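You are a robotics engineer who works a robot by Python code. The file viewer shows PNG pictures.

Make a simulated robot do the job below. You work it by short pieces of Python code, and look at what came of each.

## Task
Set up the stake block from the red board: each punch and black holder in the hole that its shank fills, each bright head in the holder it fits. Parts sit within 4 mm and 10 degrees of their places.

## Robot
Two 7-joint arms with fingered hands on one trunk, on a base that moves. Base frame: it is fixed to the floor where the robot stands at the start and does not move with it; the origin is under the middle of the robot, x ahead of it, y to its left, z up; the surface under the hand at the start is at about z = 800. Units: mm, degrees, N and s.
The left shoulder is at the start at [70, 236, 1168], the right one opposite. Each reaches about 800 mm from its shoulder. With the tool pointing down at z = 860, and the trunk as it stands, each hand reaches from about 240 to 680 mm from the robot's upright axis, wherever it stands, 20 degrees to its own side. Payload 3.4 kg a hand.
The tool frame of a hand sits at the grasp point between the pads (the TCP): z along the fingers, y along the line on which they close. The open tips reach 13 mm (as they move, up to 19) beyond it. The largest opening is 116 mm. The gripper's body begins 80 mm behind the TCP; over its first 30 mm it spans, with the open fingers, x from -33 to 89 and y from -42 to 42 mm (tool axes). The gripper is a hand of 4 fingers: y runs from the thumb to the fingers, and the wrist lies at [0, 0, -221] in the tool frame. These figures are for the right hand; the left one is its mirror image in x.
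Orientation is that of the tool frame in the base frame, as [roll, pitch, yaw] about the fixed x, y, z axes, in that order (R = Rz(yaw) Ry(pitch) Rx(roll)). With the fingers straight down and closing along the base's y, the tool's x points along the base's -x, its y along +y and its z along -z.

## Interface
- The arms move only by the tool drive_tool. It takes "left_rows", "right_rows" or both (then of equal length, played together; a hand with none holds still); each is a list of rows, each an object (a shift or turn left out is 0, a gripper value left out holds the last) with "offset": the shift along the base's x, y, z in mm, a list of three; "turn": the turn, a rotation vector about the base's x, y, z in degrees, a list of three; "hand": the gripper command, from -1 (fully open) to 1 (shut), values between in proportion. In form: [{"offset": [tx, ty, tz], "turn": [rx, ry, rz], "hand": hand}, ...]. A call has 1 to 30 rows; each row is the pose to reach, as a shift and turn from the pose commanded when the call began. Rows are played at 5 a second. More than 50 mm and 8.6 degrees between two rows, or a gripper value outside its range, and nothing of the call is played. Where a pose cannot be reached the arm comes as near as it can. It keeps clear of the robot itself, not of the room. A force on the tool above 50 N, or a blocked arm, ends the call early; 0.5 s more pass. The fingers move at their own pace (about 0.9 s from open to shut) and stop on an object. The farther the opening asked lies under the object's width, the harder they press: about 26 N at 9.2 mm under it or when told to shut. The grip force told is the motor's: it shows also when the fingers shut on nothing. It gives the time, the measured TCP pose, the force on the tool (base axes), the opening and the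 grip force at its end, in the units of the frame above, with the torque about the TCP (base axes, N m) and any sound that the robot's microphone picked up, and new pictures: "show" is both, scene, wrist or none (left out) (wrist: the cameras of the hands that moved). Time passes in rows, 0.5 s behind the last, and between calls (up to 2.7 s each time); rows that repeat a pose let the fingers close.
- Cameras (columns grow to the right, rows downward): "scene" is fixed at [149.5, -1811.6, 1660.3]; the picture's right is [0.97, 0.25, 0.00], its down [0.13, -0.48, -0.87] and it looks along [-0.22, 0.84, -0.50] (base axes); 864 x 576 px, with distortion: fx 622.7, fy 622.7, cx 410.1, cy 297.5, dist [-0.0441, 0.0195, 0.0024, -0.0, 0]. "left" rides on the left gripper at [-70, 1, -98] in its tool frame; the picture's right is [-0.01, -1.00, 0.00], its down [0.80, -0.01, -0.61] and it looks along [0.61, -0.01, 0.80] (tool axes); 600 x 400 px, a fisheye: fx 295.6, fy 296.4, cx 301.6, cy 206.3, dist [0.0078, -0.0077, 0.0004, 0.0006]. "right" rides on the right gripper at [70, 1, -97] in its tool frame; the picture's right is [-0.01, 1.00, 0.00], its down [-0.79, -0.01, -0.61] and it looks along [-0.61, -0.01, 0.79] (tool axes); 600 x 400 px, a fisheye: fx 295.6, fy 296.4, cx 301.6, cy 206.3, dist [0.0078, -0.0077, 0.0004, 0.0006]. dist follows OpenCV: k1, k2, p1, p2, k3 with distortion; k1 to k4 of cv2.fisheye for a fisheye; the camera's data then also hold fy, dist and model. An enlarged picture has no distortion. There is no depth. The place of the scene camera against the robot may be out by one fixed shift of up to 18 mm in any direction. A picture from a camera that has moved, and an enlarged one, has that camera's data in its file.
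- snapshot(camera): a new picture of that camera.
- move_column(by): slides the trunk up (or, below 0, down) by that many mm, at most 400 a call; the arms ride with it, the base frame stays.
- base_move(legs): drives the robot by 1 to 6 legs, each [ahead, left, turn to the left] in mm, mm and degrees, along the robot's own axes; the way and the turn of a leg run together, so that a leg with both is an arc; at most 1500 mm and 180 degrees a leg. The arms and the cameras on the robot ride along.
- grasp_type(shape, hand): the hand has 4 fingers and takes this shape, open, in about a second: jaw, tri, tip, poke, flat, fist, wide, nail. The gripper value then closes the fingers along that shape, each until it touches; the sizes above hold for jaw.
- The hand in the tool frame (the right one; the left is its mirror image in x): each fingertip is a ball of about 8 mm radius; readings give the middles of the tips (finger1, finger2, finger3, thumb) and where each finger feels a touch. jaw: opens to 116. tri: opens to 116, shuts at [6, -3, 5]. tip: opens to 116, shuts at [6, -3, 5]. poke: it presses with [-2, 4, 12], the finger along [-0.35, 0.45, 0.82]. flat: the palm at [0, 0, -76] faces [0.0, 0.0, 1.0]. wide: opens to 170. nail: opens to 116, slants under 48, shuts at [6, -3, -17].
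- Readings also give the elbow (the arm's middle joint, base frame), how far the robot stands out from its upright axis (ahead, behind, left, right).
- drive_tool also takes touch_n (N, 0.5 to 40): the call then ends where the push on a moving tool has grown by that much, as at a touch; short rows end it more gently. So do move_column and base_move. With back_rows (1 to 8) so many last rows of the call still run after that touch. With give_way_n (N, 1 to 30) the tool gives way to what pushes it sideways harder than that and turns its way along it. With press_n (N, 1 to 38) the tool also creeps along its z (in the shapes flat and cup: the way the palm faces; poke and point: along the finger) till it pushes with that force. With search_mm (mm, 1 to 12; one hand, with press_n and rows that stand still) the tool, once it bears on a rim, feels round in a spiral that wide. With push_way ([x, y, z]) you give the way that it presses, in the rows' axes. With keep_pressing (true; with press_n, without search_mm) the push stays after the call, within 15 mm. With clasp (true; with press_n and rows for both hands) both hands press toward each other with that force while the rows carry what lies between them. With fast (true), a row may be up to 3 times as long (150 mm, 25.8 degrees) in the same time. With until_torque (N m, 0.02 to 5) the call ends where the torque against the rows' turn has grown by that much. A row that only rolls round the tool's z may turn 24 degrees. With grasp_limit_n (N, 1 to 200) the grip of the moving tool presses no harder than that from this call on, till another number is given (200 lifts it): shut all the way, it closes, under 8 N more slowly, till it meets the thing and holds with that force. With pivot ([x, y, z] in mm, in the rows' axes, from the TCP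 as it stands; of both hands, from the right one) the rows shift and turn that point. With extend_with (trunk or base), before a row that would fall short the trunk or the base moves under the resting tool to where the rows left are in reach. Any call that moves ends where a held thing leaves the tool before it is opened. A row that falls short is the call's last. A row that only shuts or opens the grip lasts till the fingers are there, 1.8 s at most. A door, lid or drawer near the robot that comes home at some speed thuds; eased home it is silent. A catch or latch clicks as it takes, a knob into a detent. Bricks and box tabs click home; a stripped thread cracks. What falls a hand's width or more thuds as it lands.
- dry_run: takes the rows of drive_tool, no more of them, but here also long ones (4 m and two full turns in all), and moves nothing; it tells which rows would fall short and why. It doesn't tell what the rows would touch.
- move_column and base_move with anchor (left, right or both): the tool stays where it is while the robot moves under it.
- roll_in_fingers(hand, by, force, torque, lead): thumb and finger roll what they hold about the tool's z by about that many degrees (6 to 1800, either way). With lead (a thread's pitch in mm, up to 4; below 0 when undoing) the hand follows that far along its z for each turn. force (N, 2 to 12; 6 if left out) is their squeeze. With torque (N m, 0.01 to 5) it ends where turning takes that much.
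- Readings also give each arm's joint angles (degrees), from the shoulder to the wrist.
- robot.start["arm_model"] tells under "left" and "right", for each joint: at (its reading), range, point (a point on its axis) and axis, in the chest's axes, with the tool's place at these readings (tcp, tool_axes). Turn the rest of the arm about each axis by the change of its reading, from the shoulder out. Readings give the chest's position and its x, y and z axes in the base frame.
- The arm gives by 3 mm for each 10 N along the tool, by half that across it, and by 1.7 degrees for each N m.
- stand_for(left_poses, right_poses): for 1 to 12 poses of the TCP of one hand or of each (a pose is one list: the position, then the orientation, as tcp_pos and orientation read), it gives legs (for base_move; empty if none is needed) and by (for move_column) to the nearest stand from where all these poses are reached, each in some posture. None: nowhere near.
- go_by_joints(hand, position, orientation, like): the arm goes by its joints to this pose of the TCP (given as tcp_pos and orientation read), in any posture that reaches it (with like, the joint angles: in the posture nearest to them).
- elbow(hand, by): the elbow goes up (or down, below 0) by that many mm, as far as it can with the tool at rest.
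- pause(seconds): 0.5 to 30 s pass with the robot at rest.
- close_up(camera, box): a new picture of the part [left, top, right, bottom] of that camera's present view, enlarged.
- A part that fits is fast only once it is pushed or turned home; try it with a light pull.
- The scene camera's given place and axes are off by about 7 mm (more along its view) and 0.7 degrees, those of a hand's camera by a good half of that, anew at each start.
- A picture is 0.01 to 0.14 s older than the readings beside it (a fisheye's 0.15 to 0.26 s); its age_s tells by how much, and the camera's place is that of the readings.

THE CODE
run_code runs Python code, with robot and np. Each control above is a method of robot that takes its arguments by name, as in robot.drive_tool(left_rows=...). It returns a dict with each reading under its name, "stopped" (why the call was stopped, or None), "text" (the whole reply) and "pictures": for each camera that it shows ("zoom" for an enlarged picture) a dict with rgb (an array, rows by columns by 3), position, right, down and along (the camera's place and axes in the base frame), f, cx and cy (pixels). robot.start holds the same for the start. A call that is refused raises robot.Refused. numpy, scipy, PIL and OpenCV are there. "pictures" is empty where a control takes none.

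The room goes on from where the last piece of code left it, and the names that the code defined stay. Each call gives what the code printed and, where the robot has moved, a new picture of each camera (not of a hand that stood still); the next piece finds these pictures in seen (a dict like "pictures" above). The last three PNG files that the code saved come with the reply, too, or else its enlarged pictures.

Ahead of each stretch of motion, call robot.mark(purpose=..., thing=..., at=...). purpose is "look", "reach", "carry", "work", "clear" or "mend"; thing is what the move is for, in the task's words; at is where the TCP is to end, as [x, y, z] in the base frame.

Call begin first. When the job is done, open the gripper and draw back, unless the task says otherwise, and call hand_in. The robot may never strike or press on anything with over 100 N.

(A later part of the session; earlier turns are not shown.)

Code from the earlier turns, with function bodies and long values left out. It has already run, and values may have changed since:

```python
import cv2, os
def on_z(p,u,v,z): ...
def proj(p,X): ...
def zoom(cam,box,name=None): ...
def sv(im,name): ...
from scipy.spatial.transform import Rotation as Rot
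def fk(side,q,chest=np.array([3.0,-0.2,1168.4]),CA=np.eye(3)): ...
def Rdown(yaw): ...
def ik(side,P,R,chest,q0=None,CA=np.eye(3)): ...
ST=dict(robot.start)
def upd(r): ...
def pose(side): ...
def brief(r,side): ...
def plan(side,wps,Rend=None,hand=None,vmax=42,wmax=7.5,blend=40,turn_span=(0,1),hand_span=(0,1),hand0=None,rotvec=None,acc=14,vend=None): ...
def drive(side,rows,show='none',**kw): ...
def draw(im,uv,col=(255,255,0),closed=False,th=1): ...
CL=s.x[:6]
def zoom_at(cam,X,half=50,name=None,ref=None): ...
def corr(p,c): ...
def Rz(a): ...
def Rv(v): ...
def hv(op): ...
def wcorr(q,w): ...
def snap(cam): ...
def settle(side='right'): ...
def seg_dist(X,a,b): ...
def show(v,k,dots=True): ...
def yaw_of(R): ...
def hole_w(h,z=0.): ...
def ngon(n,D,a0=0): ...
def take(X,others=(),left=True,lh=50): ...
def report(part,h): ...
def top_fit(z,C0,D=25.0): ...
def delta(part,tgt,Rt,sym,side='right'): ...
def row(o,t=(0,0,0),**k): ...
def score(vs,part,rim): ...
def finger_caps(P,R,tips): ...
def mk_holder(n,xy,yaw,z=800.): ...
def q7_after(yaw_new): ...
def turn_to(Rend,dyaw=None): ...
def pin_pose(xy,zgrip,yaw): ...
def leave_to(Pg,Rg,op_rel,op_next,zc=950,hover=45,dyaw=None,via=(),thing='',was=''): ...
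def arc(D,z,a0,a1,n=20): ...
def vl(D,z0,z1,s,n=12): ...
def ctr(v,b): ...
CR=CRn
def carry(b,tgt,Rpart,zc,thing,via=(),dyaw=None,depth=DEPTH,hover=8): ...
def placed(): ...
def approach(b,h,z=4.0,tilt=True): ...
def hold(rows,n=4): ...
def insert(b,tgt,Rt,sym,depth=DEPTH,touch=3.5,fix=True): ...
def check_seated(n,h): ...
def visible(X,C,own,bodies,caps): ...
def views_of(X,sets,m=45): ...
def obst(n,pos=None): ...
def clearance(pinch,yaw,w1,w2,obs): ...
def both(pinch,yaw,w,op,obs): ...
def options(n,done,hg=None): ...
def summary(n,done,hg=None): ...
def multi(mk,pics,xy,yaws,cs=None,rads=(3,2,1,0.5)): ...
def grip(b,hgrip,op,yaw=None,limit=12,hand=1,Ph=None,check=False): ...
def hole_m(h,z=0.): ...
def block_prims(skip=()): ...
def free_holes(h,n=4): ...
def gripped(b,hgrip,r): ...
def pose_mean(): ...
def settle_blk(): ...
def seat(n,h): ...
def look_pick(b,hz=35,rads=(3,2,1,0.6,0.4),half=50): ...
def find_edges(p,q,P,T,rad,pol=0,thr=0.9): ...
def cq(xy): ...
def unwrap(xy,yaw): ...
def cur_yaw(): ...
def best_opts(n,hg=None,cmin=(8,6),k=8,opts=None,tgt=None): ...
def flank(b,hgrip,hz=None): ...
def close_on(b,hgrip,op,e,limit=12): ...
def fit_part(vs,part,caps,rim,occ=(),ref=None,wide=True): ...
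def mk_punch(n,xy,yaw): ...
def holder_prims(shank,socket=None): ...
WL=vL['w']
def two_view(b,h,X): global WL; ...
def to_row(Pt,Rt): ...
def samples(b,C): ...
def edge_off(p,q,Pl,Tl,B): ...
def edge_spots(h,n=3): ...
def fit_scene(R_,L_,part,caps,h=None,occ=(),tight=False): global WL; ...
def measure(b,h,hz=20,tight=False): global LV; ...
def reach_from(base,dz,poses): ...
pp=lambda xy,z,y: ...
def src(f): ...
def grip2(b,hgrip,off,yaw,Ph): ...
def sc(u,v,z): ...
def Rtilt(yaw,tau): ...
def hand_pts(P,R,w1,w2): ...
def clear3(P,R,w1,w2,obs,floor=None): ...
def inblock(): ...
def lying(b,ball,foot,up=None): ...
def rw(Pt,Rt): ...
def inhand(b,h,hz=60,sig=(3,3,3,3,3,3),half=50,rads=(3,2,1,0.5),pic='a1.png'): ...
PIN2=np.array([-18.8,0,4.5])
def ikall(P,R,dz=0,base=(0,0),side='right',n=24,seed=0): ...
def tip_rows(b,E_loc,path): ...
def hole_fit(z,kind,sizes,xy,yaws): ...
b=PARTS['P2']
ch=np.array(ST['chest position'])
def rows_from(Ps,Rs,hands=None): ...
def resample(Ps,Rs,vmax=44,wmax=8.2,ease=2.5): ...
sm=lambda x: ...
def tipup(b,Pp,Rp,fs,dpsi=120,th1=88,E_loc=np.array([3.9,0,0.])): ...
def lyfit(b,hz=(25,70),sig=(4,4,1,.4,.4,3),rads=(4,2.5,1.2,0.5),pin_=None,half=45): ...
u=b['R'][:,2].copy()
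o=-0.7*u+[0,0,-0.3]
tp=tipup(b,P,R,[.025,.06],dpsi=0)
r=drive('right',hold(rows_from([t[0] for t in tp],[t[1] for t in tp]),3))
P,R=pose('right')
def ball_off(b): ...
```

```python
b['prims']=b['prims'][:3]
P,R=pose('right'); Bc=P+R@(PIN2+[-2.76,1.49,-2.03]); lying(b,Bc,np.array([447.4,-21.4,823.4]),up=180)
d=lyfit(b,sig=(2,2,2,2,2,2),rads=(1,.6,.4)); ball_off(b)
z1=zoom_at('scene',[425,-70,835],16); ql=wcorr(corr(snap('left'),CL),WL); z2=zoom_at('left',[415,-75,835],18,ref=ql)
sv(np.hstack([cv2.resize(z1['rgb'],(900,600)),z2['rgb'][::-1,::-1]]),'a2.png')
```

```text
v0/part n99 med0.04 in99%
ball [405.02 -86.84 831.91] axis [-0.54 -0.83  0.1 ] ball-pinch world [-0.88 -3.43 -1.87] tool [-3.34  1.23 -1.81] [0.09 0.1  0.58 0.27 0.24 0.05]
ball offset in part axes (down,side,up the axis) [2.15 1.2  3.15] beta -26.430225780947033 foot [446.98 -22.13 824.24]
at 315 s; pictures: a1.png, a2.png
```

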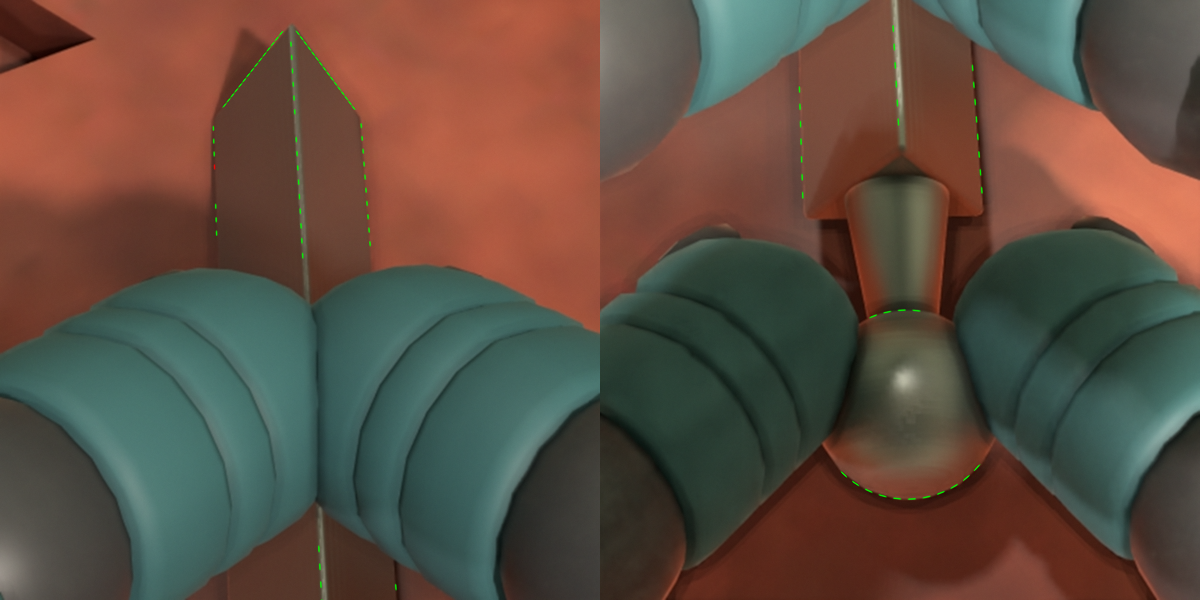

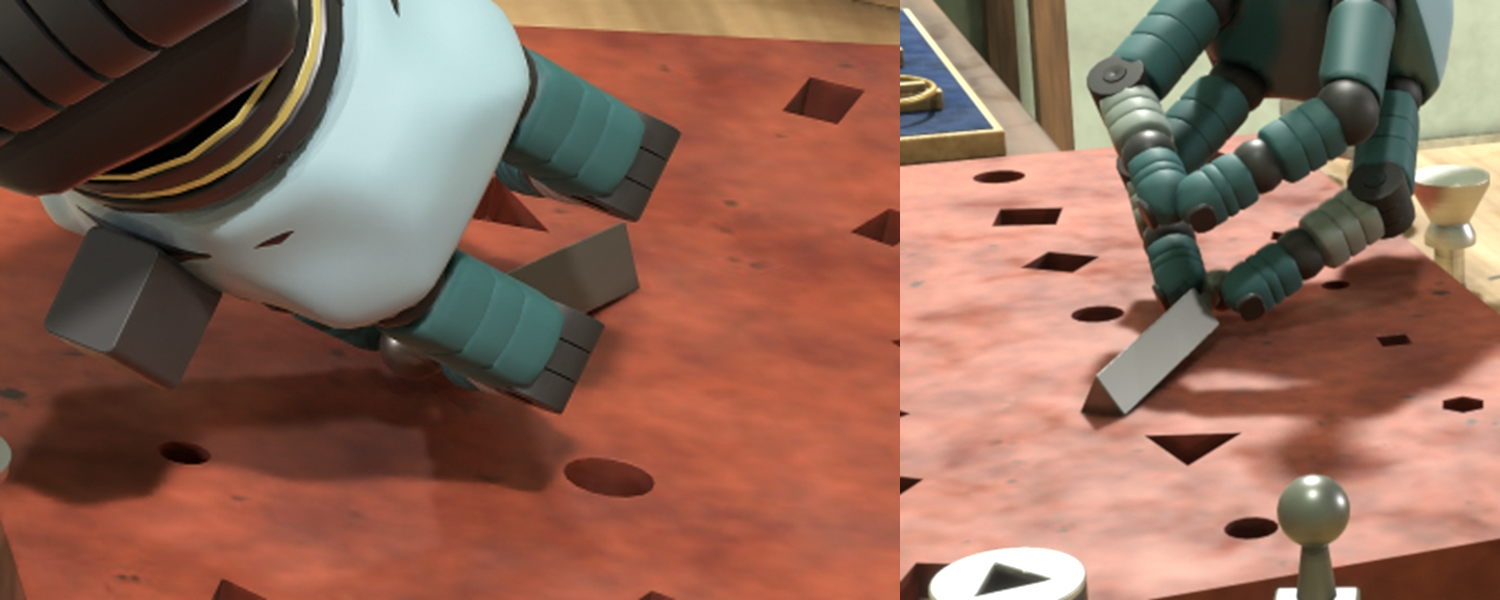

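```python
settle(); P,R=pose('right'); dR=Rtilt(55.5,63)@R.T; E0=b['t']+b['R']@np.array([3.9,0,0]); o=E0+dR@(P-E0)-P; t=Rot.from_matrix(dR).as_rotvec(degrees=True); print(o,t)
o=o+[0,0,0.5]; sh=1.4*u
r=drive('right',[row(o*.6,t*.6),row(o,t),row(o,t),row(o,t,hand=hv(17)),row(o,t,hand=hv(17))]+[row(o+sh,t,hand=hv(17))]*4)
lying(b,np.array([405.2,-86.8,826.5]),np.array([447.2,-21.8,823.7]),up=180); d=lyfit(b,sig=(2,2,2,.4,.4,2),rads=(2,1,.5)); ball_off(b); print(r['right_fingertips'],r['right_touch'])
```

```text
[-1.28 -2.22 -6.12] [ 4.22 -2.89  0.16]
t 317.0 stop None | pos [408.3, -79.8, 846.9] ori [179.7, -62.9, 55.6] F [0.7, 0.0, 1.9] open 17.4 gf 0.0 q [35.0, 88.0, -86.4, 92.0, 9.4, 43.8, 132.7]
v0/part n172 med0.07 in90%
ball [404.24 -87.23 827.33] axis [-0.55 -0.83  0.04] ball-pinch world [-0.92 -2.61 -0.8 ] tool [-1.93  0.71 -2.01] [0.08 0.1  0.36 0.18 0.18 0.03]
ball offset in part axes (down,side,up the axis) [0.9  0.67 2.65] beta -24.866227456412492 foot [446.84 -22.56 824.37]
[[19.1, 17.4, 3.7], [-19.3, 16.0, 5.6], [-18.3, -16.6, 3.6], [18.8, -17.1, 5.7]] [None, [-23.2, 17.8, 14.0], None, None]
at 317 s; pictures: scene, right, a1.png
```

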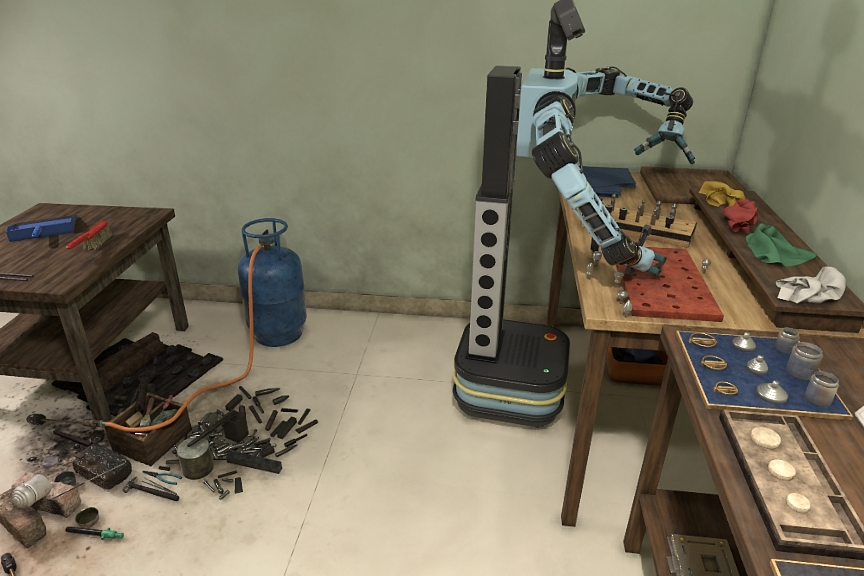

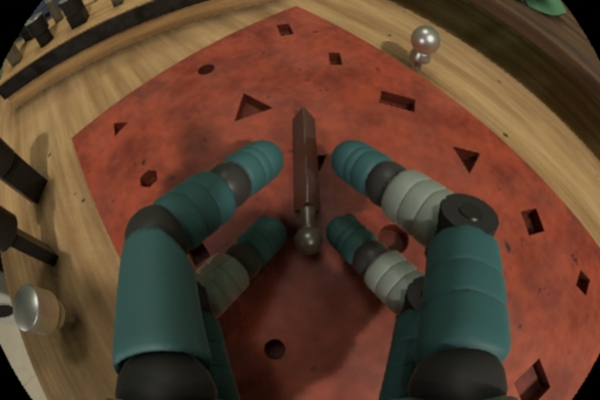

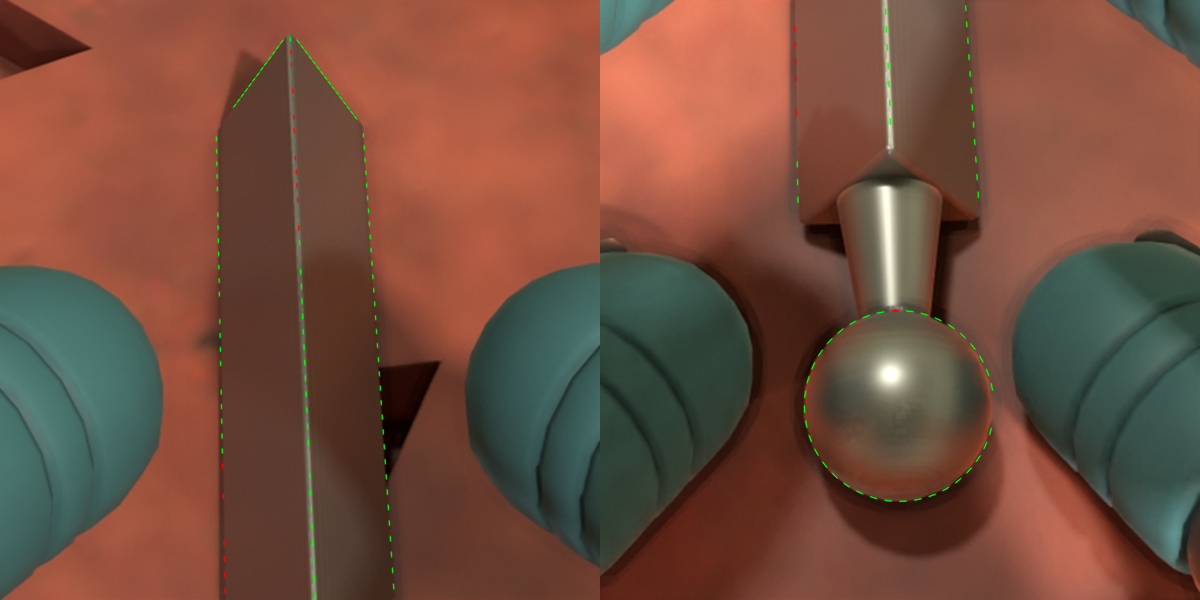

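```python
P,R=pose('right'); o=1.3*u+R@np.array([0,0.4,0])
r=drive('right',[row([0,0,1.0])]+[row(o+[0,0,1.0])]*4)
d=lyfit(b,sig=(2,2,2,.4,.4,2),rads=(2,1,.5)); ball_off(b); print(r['right_fingertips'],r['right_touch'])
```

```text
t 318.1 stop None | pos [408.9, -80.1, 847.3] ori [179.8, -62.9, 55.5] F [0.1, 0.7, -0.5] open 17.7 gf 0.1 q [35.0, 88.2, -86.3, 92.0, 9.3, 44.0, 132.8]
v0/part n182 med0.09 in90%
ball [405.15 -87.76 828.28] axis [-0.55 -0.83  0.04] ball-pinch world [-0.52 -1.92 -1.07] tool [-1.81  0.66 -1.18] [0.08 0.1  0.35 0.17 0.18 0.03]
ball offset in part axes (down,side,up the axis) [1.14 0.63 1.84] beta -24.877026961205544 foot [447.82 -23.13 825.39]
Traceback (most recent call last):
  File "code175", line 3, in <module>
    d=lyfit(b,sig=(2,2,2,.4,.4,2),rads=(2,1,.5)); ball_off(b); print(r['right_fingertips'],r['right_touch'])
                                                                                           ~^^^^^^^^^^^^^^^
KeyError: 'right_touch'
at 318 s; pictures: scene, a1.png
```

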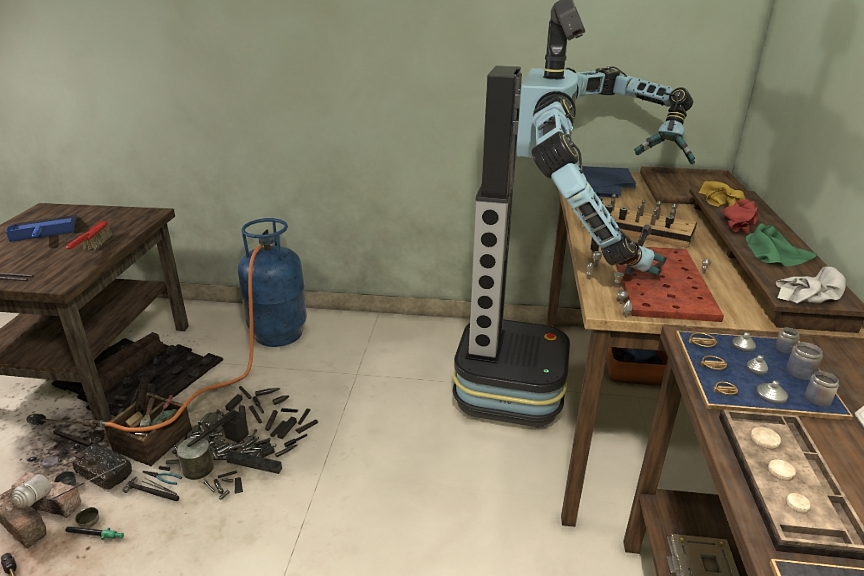

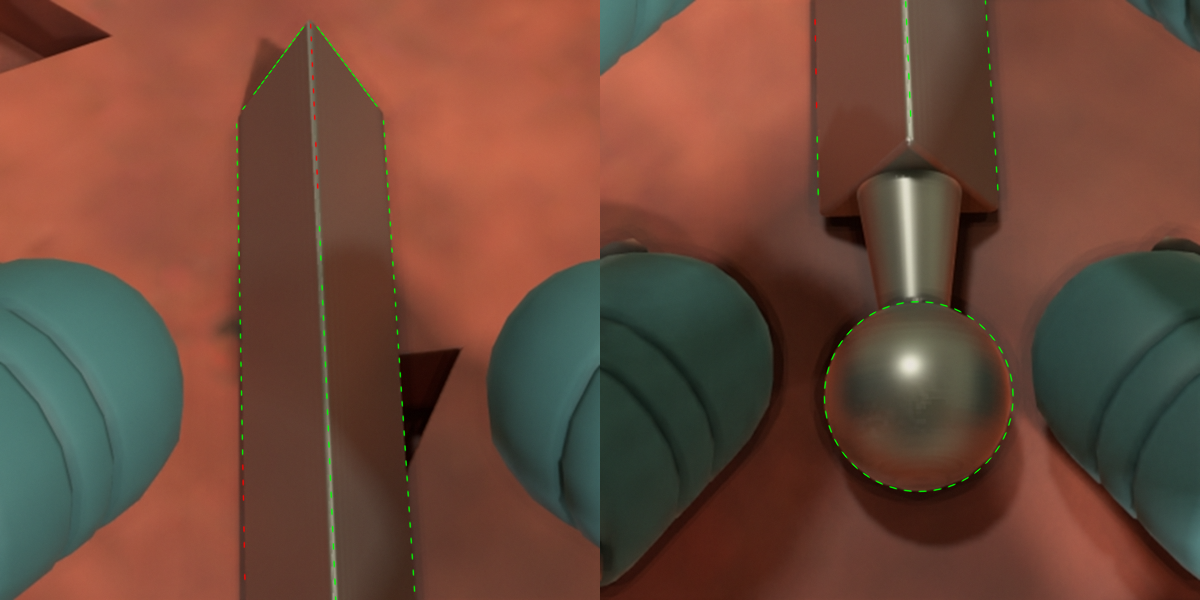

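```python
P,R=pose('right'); o=1.1*u+R@np.array([0,0.3,0])
r=drive('right',[row(o)]*2+[row(o,hand=1)]*4,grasp_limit_n=9)
d=lyfit(b,sig=(2,2,1,.4,.4,2),rads=(1.5,.8,.5)); ball_off(b); print(r['right_fingertips'],r.get('right_touch'))
```

```text
t 320.3 stop None | pos [406.6, -82.4, 848.6] ori [179.8, -62.9, 55.5] F [-0.8, -0.7, -0.6] open 1.6 gf 8.4 q [34.9, 88.4, -86.4, 92.0, 9.4, 44.2, 132.7]
v0/part n86 med0.06 in99%
ball [402.05 -87.75 826.9 ] axis [-0.58 -0.82  0.04] ball-pinch world [-2.   -0.02 -1.55] tool [-1.9  -1.64 -0.33] [0.12 0.14 0.47 0.23 0.23 0.05]
ball offset in part axes (down,side,up the axis) [ 1.58 -1.63  1.11] beta -24.751026420288404 foot [446.82 -24.56 823.86]
[[18.8, 7.0, 4.5], [-18.9, 9.2, 4.0], [-18.5, -12.8, 4.0], [19.5, -4.1, 3.6]] [None, [-20.9, 3.3, 4.2], [-21.0, -8.4, 4.0], None]
at 320 s; pictures: scene, right, a1.png
```

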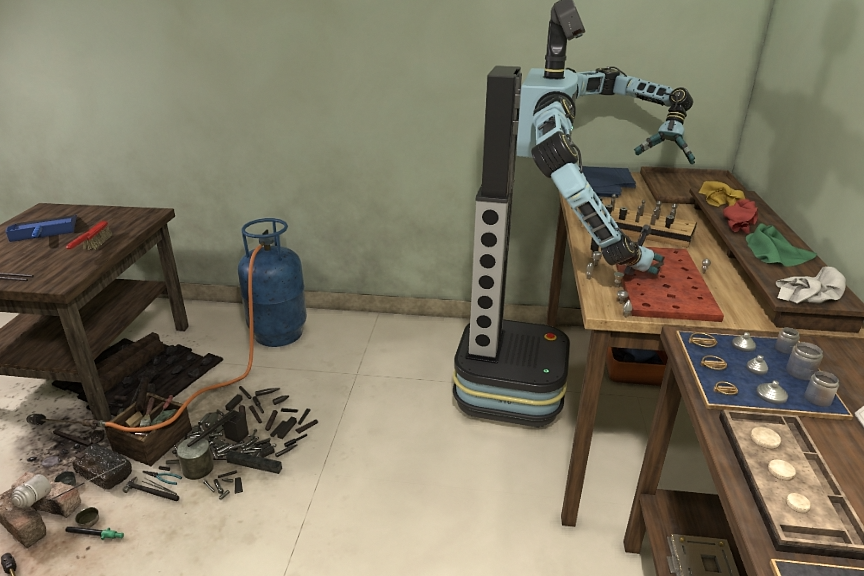

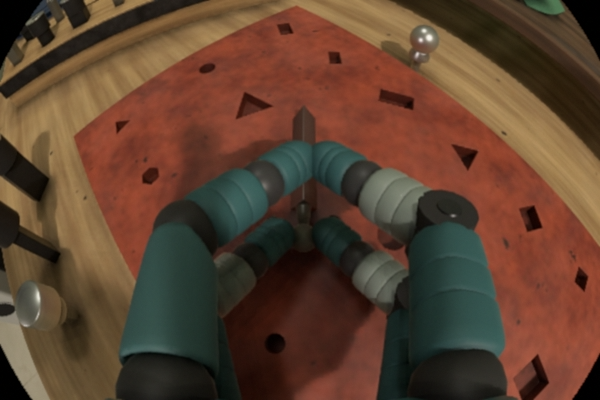

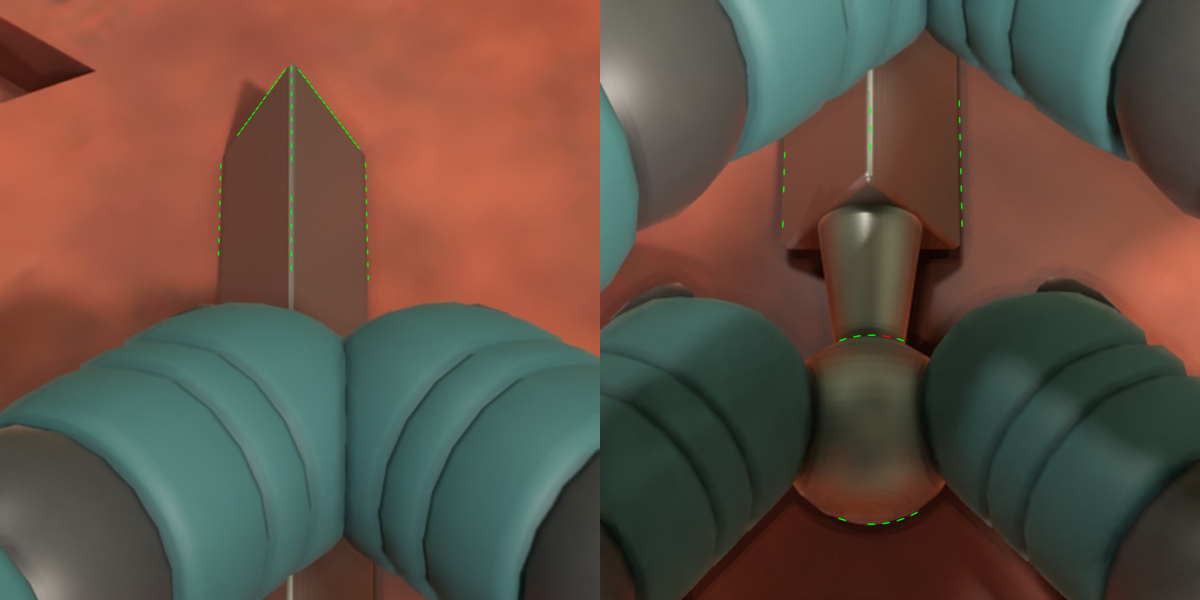

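```python
def tipup(b,Pp,Rp,fs,dpsi=150,th1=89,E_loc=np.array([3.9,0,0.]),lift=0.5):
    u0=b['R'][:,2]; E0=b['t']+b['R']@E_loc; th0=np.degrees(np.arcsin(u0[2])); az0=np.degrees(np.arctan2(u0[1],u0[0]))
    ax=np.array([np.sin(np.radians(az0)),-np.cos(np.radians(az0)),0]); out=[]
    for f in fs:
        g=f*f/(f+0.05)*1.05; dR=Rz(dpsi*g)@Rv(ax*(th1-th0)*f); out.append((E0+[0,0,lift*min(1,f*4)]+dR@(Pp-E0),dR@Rp))
    return out
settle(); P,R=pose('right'); tp=tipup(b,P,R,np.linspace(0,1,80),dpsi=150,lift=1.0)
Pk,Rk=resample([t[0] for t in tp],[t[1] for t in tp],wmax=7.6,ease=3.5); rows=rows_from(Pk,Rk); print(len(rows))
qq=np.array(ST['right_joint angles']); o=[]
for p,r_ in zip(Pk,Rk): qq,e=ik('right',p,r_,ch,qq); o.append(int(qq[6]))
print(o,[int(clear3(p,r_,6,12,[(560,-22,14,853),(317,-167,15,842),(328,-257,15,845)])) for p,r_ in zip(Pk,Rk)])
d_=robot.dry_run(right_rows=rows[:30]); print(d_['text'][:200])
if 'every row' in d_['text']:
    r=drive('right',hold(rows,2)); print(r['right_fingertips'],r.get('right_touch'))
    if not r['stopped']:
        settle(); P,R=pose('right'); b['t'],b['R']=P+R@b['inh'][0],R@b['inh'][1]; d=lyfit(b,sig=(2,2,2,3,3,3),rads=(3,1.5,.8,.5)); ball_off(b)
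```

```text
26
[136, 142, 151, 159, 163, 166, 166, 166, 165, 164, 163, 161, 159, 157, 156, 153, 151, 148, 145, 141, 136, 130, 124, 117, 112, 110] [23, 30, 40, 55, 65, 75, 85, 81, 76, 68, 62, 59, 58, 58, 60, 63, 66, 71, 77, 83, 88, 92, 95, 98, 100, 100]
every row is in reach
right fingertips at the last pose, as now bent (base frame): [[409.0, -32.0, 883.0], [439.0, -15.0, 899.0], [449.0, -35.0, 899.0], [413.0, -42.0, 884.0]]
t 326.0 stop None | pos [425.5, -31.4, 894.4] ori [-179.2, 23.8, -155.1] F [0.2, -1.0, -0.1] open 0.3 gf 9.0 q [64.3, 89.0, -89.1, 128.1, -116.3, 48.8, 112.2]
[[18.8, 7.0, 4.5], [-19.4, 3.4, 2.4], [-18.5, -7.9, 1.4], [19.5, -4.1, 3.6]] None
v0/part n19 med0.08 in89%
ball [446.71 -27.42 898.33] axis [ 0.03 -0.04  1.  ] ball-pinch world [ 3.43 -3.34  1.26] tool [-2.06 -4.49 -0.39] [1.54 0.79 1.68 0.65 1.32 0.63]
ball offset in part axes (down,side,up the axis) [ 2.01 -4.27  1.48] beta -24.34014953508746 foot [444.43 -24.5  820.92]
at 326 s; pictures: scene, right, a1.png
```

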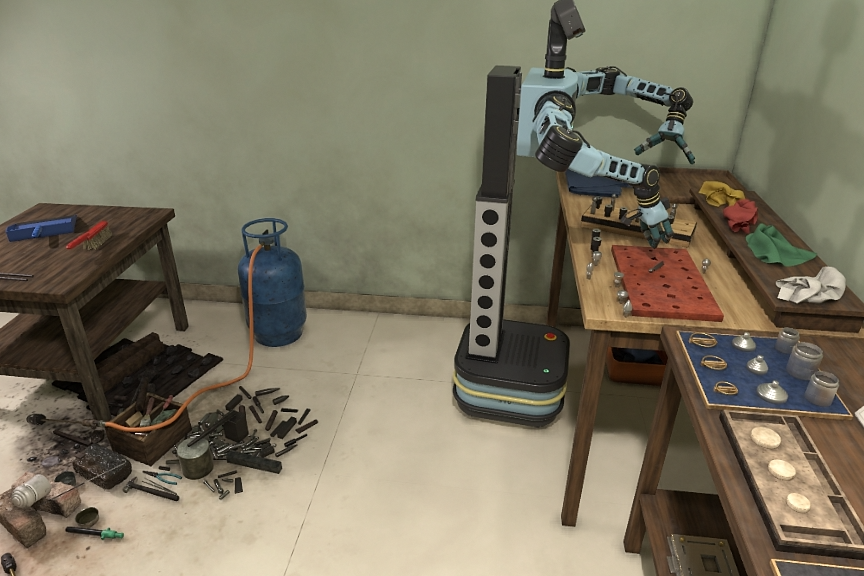

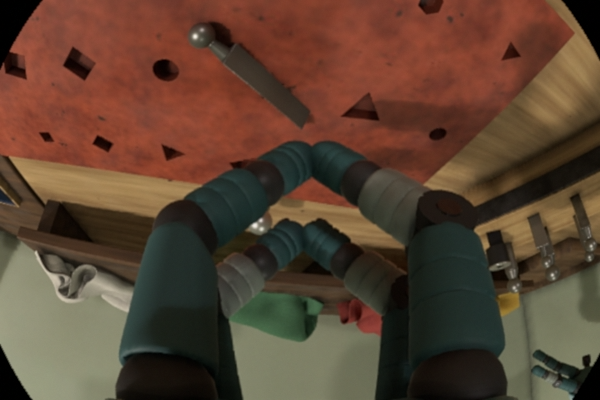

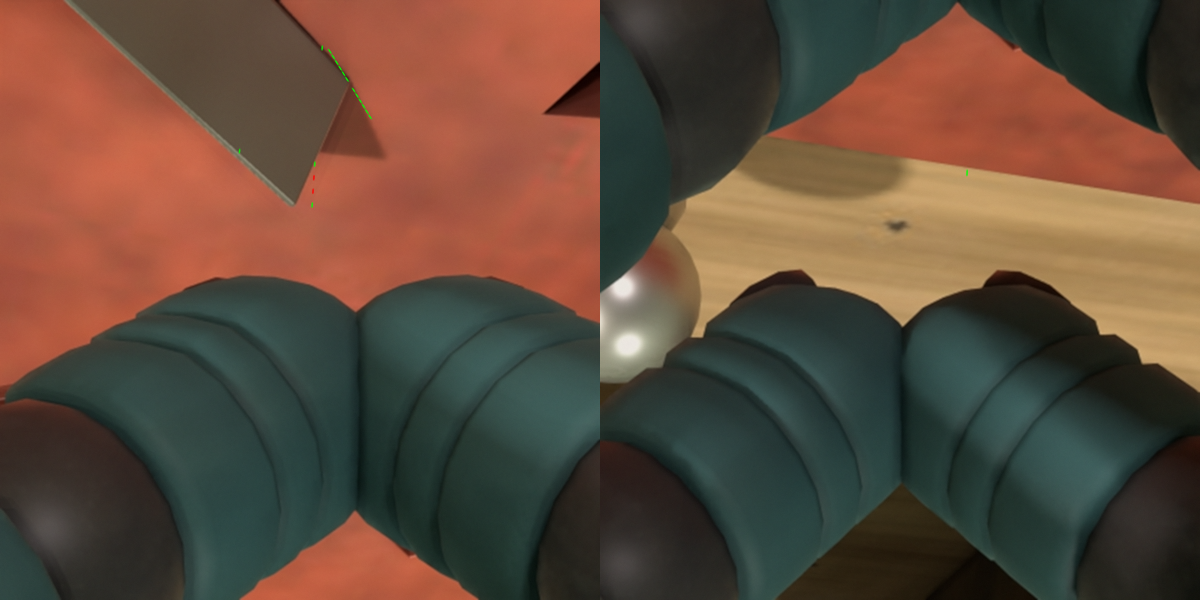

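```python
print(r['text'][-700:])
q=corr(settle(),CR); Bc=on_z(q,202,35,826.2); F=on_z(q,305,126,831.2); F[2]=823.5; print(Bc,F)
b['inh']=None; lying(b,Bc,F,up=180); d=lyfit(b,sig=(3,3,.6,.4,.4,3),rads=(3,1.5,.8,.5))
sv(zoom('scene',[600,230,730,325])['rgb'],'a2.png')
```

```text
8, -155.1]
right_contact_force: [0.2, -1.0, -0.1]
right_mean force: [-0.13, -0.1, -0.21]
right_ft_torque: [0.02, -0.01, 0.0]
right_opening: 0.3
right_gripper_force: 9.0
right_shape: tip
right_fingertips: [[18.8, 7.0, 4.5], [-19.4, 3.4, 2.4], [-18.5, -7.9, 1.4], [19.5, -4.1, 3.6]]
right_joint angles: [64.3, 89.0, -89.1, 128.1, -116.3, 48.8, 112.2]
right_elbow: [109.0, -236.4, 1202.0]
right joints allow a turn about the tool's z of: [60.0, -280.0]
trunk travel left (down, up): [-724.0, 216.0]
robot x, y, heading: [11.2, 275.2, -0.3]
stands out: [556.0, 263.0, 526.0, 574.0]
chest position: [14.1, 274.9, 1218.9]
chest axes: [[1.0, -0.0004, -0.0021], [0.0004, 1.0, 0.0002], [0.0021, -0.0002, 1.0]]
[408.92 -92.59 826.2 ] [443.38 -25.35 823.5 ]
v0/part n129 med0.07 in98%
ball [410.4  -93.01 824.43] axis [-0.48 -0.88  0.02] ball-pinch world [-32.88 -68.93 -72.64] tool [ 83.23 -47.75  43.62] [0.2  0.06 0.32 0.23 0.23 0.12]
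at 326 s; pictures: a1.png, a2.png
```

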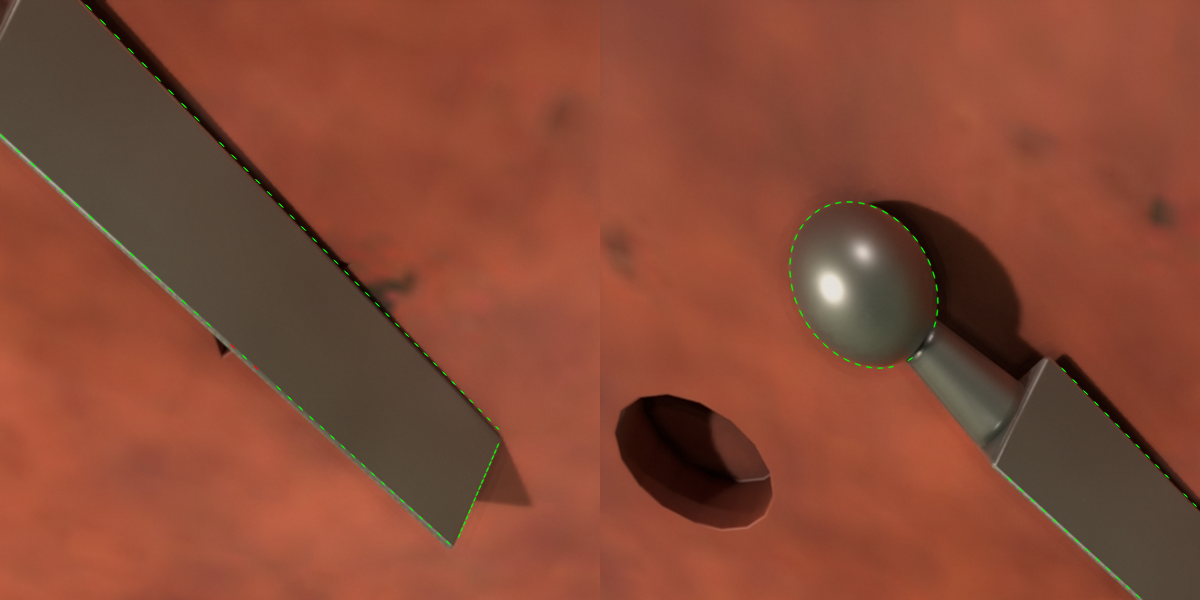

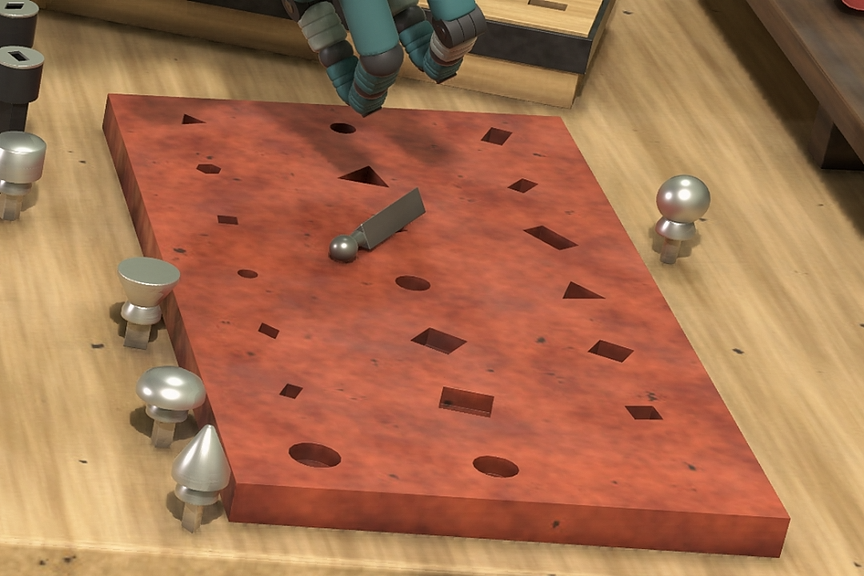

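```python
b['t'][2]=823.5
Rh=Rtilt(105.2,88); Pb=hole_m('B6',58.5-14)-Rh@np.array([0,0,-12.])
print(Pb,'wrist',Pb+Rh@np.array([0,0,-221.]))
for dz in (-60,-100,-150,-200):
    ch=np.array(ST['chest position'])+[0,0,dz]
    for q0 in ([70,45,-80,40,-10,90,-110],[40,45,-50,50,-40,90,-110]):
        q,e=ik('right',Pb,Rh,ch,np.array(q0,float)); pts=fk('right',q,ch)[2]; print(dz,q.round(),round(e,1),'elbow',pts[3].round(),'hF dist',round(float(seg_dist(np.array([[560,-22,845.]]),pts[3],pts[5])[0])))
# shelf edge from the left camera
ql=wcorr(corr(snap('left'),CL),WL); sv(cv2.resize(snap('left')['rgb'],(1200,800))[::-1,::-1],'a1.png')
z=zoom('scene',[620,160,790,290]); im=z['rgb'].copy()
for zz in (863,):
    pts=np.array([[673-0.123*(y+160),y,zz] for y in (-300,0,300,500)])+[11.8,5,0]; draw(im,list(proj(z,pts)),(0,255,0))
sv(im,'a2.png')
```

```text
[542.01 270.07 888.38] wrist [599.92  56.93 896.09]
-60 [  35.    3.   -8.   57.  -90.   95. -172.] 42.7 elbow [262.  31. 952.] hF dist 116
-60 [  35.    3.   -8.   57.  -90.   95. -172.] 42.7 elbow [262.  31. 952.] hF dist 116
-100 [  38.    1.   -5.   56.  -90.   99. -172.] 26.1 elbow [273.  37. 923.] hF dist 104
-100 [  38.    1.   -5.   56.  -90.   99. -172.] 26.1 elbow [273.  37. 923.] hF dist 104
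-150 [  43.   -1.   -2.   54.  -90.  102. -172.] 6.4 elbow [290.  44. 890.] hF dist 94
-150 [  43.   -1.   -2.   54.  -90.  102. -172.] 6.4 elbow [290.  44. 890.] hF dist 94
-200 [  53.   17.  -37.   57.  -54.   87. -172.] 0.0 elbow [307. -25. 877.] hF dist 80
-200 [  53.   17.  -37.   57.  -54.   87. -172.] 0.0 elbow [307. -25. 877.] hF dist 80
at 326 s; pictures: a1.png, a2.png
```

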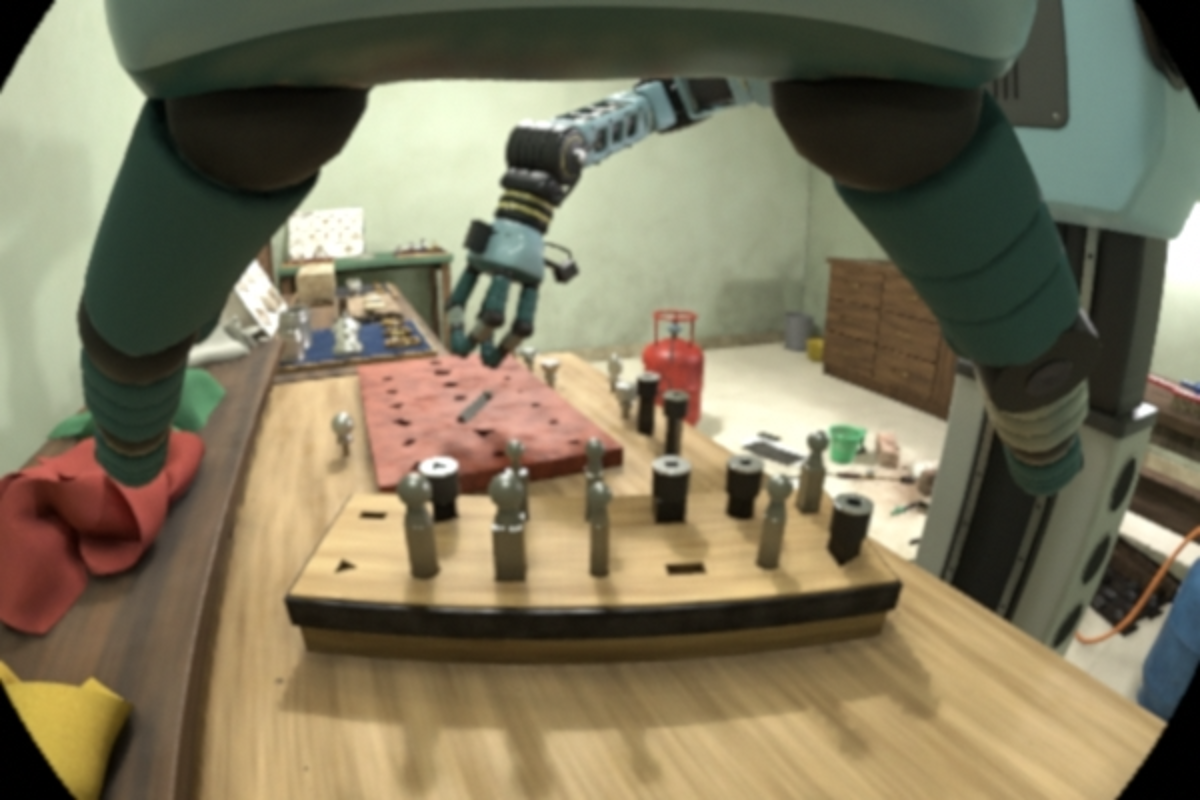

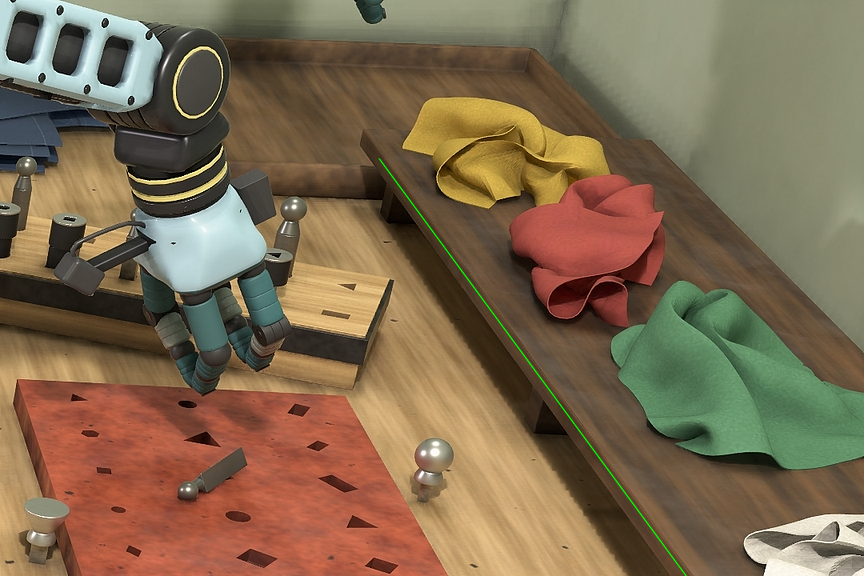

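```python
for dz,bx in ((-100,0),(-150,0),(-200,0),(-60,50),(-100,40),(0,80)):
    ch=np.array(ST['chest position'])+[bx,0,dz]
    for q0 in ([80,45,-100,40,0,90,150],[60,45,-70,50,-20,90,150]):
        q,e=ik('right',Pb,Rh,ch,np.array(q0,float)); pts=fk('right',q,ch)[2]; print(dz,bx,q.round(),round(e,1),'elbow',pts[3].round(),'hF dist',round(float(seg_dist(np.array([[560,-22,845.]]),pts[3],pts[5])[0])))
```

```text
-100 0 [  70.   17. -101.   37.    2.   84.  155.] 0.0 elbow [ 333.  -16. 1024.] hF dist 97
-100 0 [ 62.  17. -76.  37. -21.  85. 162.] 0.0 elbow [322. -15. 999.] hF dist 95
-150 0 [  76.   24. -101.   50.    3.   78.  159.] 0.0 elbow [ 333.  -46. 1002.] hF dist 92
-150 0 [ 65.  24. -75.  50. -20.  80. 169.] 0.0 elbow [321. -45. 966.] hF dist 88
-200 0 [  82.   28. -101.   57.    4.   75.  164.] 0.0 elbow [332. -64. 978.] hF dist 87
-200 0 [ 72.  28. -81.  57. -13.  76. 172.] 0.0 elbow [325. -65. 946.] hF dist 83
-60 50 [  67.   27. -103.   55.    2.   74.  149.] 0.0 elbow [ 365.  -58. 1052.] hF dist 96
-60 50 [ 54.  27. -77.  55. -21.  76. 159.] 0.0 elbow [ 344.  -58. 1015.] hF dist 92
-100 40 [  71.   29. -102.   60.    2.   73.  153.] 0.0 elbow [ 358.  -69. 1033.] hF dist 93
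-100 40 [ 58.  29. -77.  60. -20.  74. 164.] 0.0 elbow [339. -69. 991.] hF dist 88
0 80 [  59.   24. -103.   51.    1.   75.  142.] 0.0 elbow [ 382.  -49. 1082.] hF dist 99
0 80 [ 48.  25. -78.  51. -22.  77. 152.] 0.0 elbow [ 359.  -49. 1050.] hF dist 96
at 326 s; pictures: none, as the robot has not moved
```

```python
u=b['R'][:,2]; az=np.degrees(np.arctan2(u[1],u[0])); Rg=Rdown(az); X=b['t']+u*58; Ph=np.r_[X[:2],858.]
robot.mark(purpose='mend',thing='triangular punch that fell',at=[float(X[0]),float(X[1]),815.])
r=upd(robot.grasp_type(shape='nail',hand='right')); brief(r,'right'); print(r['right_fingertips'])
settle(); rows=plan('right',[Ph],Rg,hand=hv(27),hand0=-1,hand_span=(0,0.9),wmax=8.3)
r=drive('right',hold(rows)); print(r['right_fingertips'])
P,R=pose('right'); ql=wcorr(corr(snap('left'),CL),WL); z1=zoom_at('left',P+[0,0,10],34,ref=ql); z2=zoom_at('scene',P+[12,5,10],30)
sv(np.hstack([z1['rgb'][::-1,::-1],cv2.resize(z2['rgb'],(900,600))]),'a2.png')
```

```text
t 326.9 stop None | pos [425.4, -31.6, 894.4] ori [-179.1, 23.7, -155.0] F [-0.6, -0.1, 0.0] open 115.0 gf 0.0 q [64.3, 89.1, -89.1, 128.1, -116.4, 48.8, 112.2]
[[18.9, 62.0, 6.3], [-19.2, 59.5, 6.9], [-19.0, -60.4, 6.1], [19.6, -61.9, 5.8]]
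t 329.5 stop None | pos [419.7, -75.5, 859.5] ori [179.6, 0.1, -119.3] F [-1.4, -0.8, 0.6] open 27.5 gf 0.1 q [66.0, 75.7, -87.9, 109.1, -102.6, 72.0, 64.3]
[[19.1, 21.9, -17.2], [-19.0, 22.5, -17.7], [-19.0, -22.0, -17.2], [18.0, -22.0, -17.8]]
at 330 s; pictures: scene, right, a2.png
```

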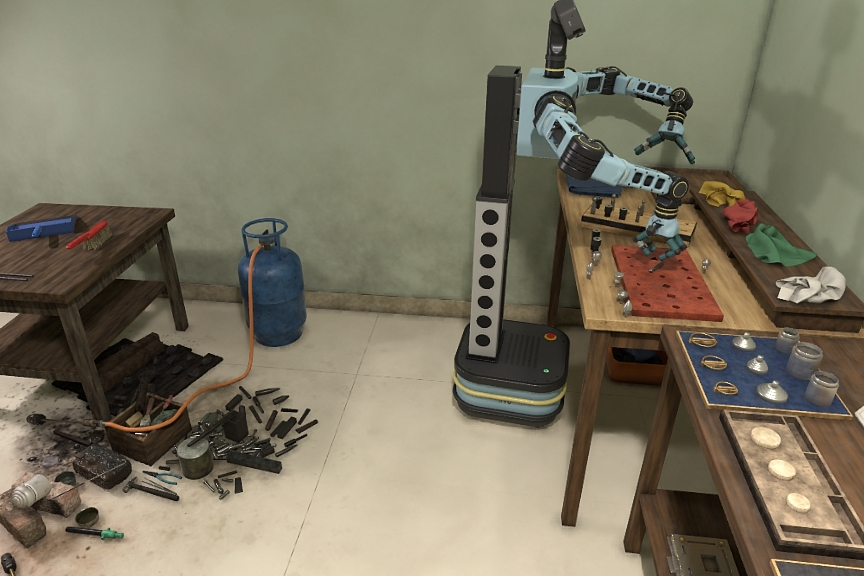

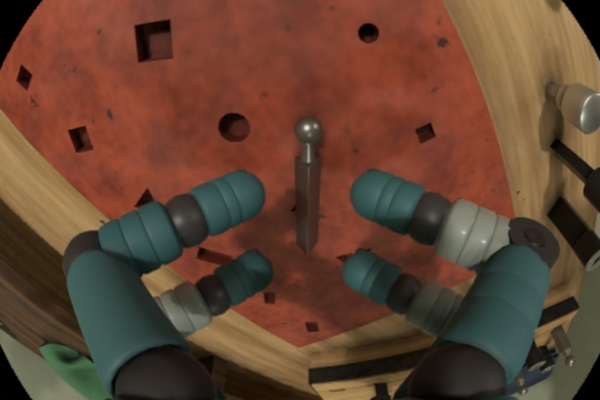

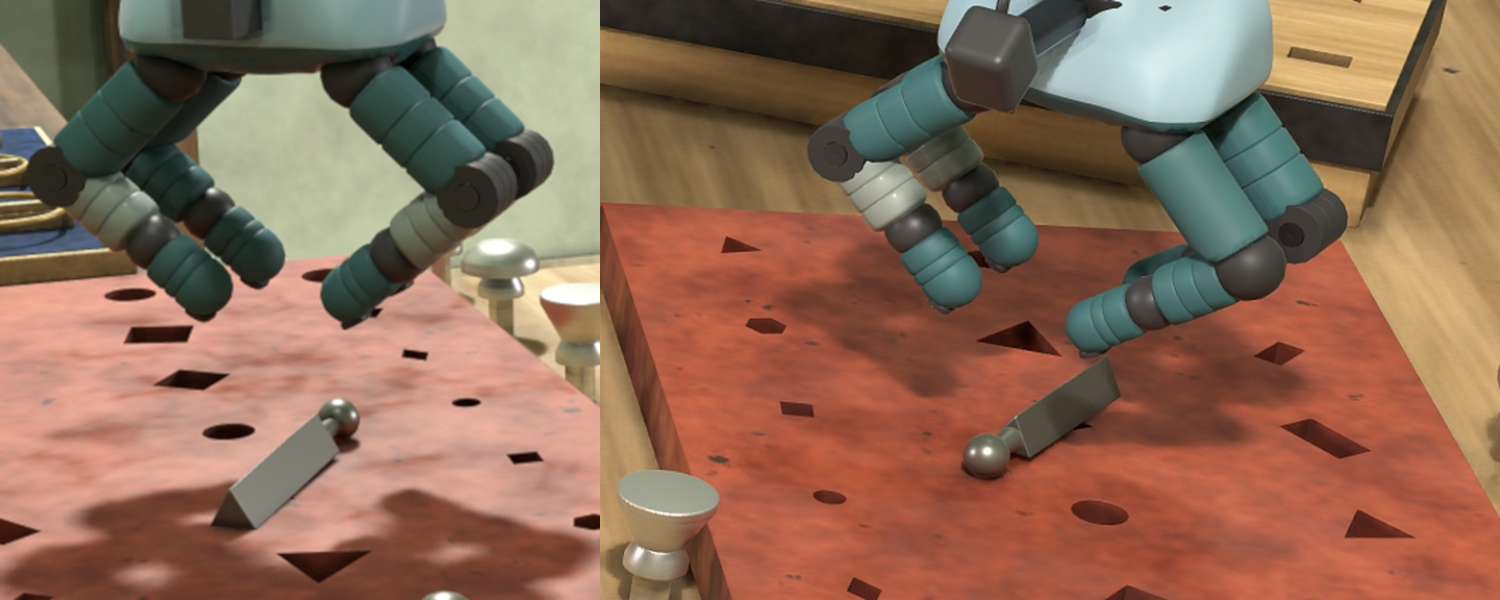

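```python
_fc=finger_caps
def finger_caps(P,R,tips):
    if ST.get('right_shape')!='nail': return _fc(P,R,tips)
    caps=[]
    for t in tips:
        t=np.array(t,float); s=np.sign(t[1]) if abs(t[1])>1 else 1; B=np.array([25,-78.]); T=np.array([abs(t[1]),t[2]]); d=np.linalg.norm(T-B); e=(T-B)/d
        a=(48**2-49.6**2+d*d)/(2*d); K=B+e*a+np.array([e[1],-e[0]])*np.sqrt(max(48**2-a*a,0))
        k=np.array([t[0],s*(K[0]+1.5),K[1]]); caps+=[(P+R@t,P+R@k,9.8),(P+R@k,P+R@np.array([t[0],s*25,-78.]),13.)]
    return caps
d=lyfit(b,sig=(4,4,.6,.4,.4,3),rads=(4,2.5,1.2,.5))
P,R=pose('right'); u=b['R'][:,2]; az=np.degrees(np.arctan2(u[1],u[0])); Rg=Rdown(az); X=b['t']+u*75; Pg=np.r_[X[:2],819.5-8+4.5]
o=Pg-P; t=Rot.from_matrix(Rg@R.T).as_rotvec(degrees=True); print(o,t)
rows=[row(o*[.5,.5,.2],t*.5),row(o*[1,1,.5],t),row(o*[1,1,.8],t,hand=hv(24)),row(o*[1,1,.95],t,hand=hv(24))]+[row(o,t,hand=hv(24))]*3
r=drive('right',rows); d=lyfit(b,sig=(3,3,2,.4,.4,1),rads=(3,2,1,.5)); print(r['right_fingertips'],r.get('right_touch'))
P,R=pose('right'); print('h=56 in tool',R.T@(b['t']+b['R'][:,2]*56-P),'axis in tool',R.T@b['R'][:,2])
```

```text
v0/part n170 med0.06 in89%
ball [410.15 -93.3  826.45] axis [-0.49 -0.87  0.02] ball-pinch world [-19.5  -32.51 -28.6 ] tool [37.94  1.19 28.54] [0.07 0.12 0.31 0.15 0.17 0.03]
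[ -9.17 -13.88 -43.52] [-0.19 -0.14 -0.61]
t 331.1 stop None | pos [410.1, -87.8, 815.5] ori [179.9, -0.2, -119.6] F [0.3, -0.1, 0.3] open 23.6 gf 0.1 q [64.9, 74.9, -94.2, 105.7, -105.1, 64.8, 64.0]
v0/part n185 med0.05 in93%
ball [410.04 -91.8  825.75] axis [-0.49 -0.87  0.03] ball-pinch world [-10.47 -19.53  15.21] tool [ 22.2   -0.5  -15.15] [0.1  0.17 0.23 0.13 0.16 0.03]
[[19.2, 19.7, -17.0], [-18.8, 19.4, -16.7], [-19.2, -19.8, -17.2], [18.7, -20.3, -17.2]] None
h=56 in tool [-18.09  -0.56 -10.15] axis in tool [ 1.    0.   -0.02]
at 331 s; pictures: scene, right, a1.png
```

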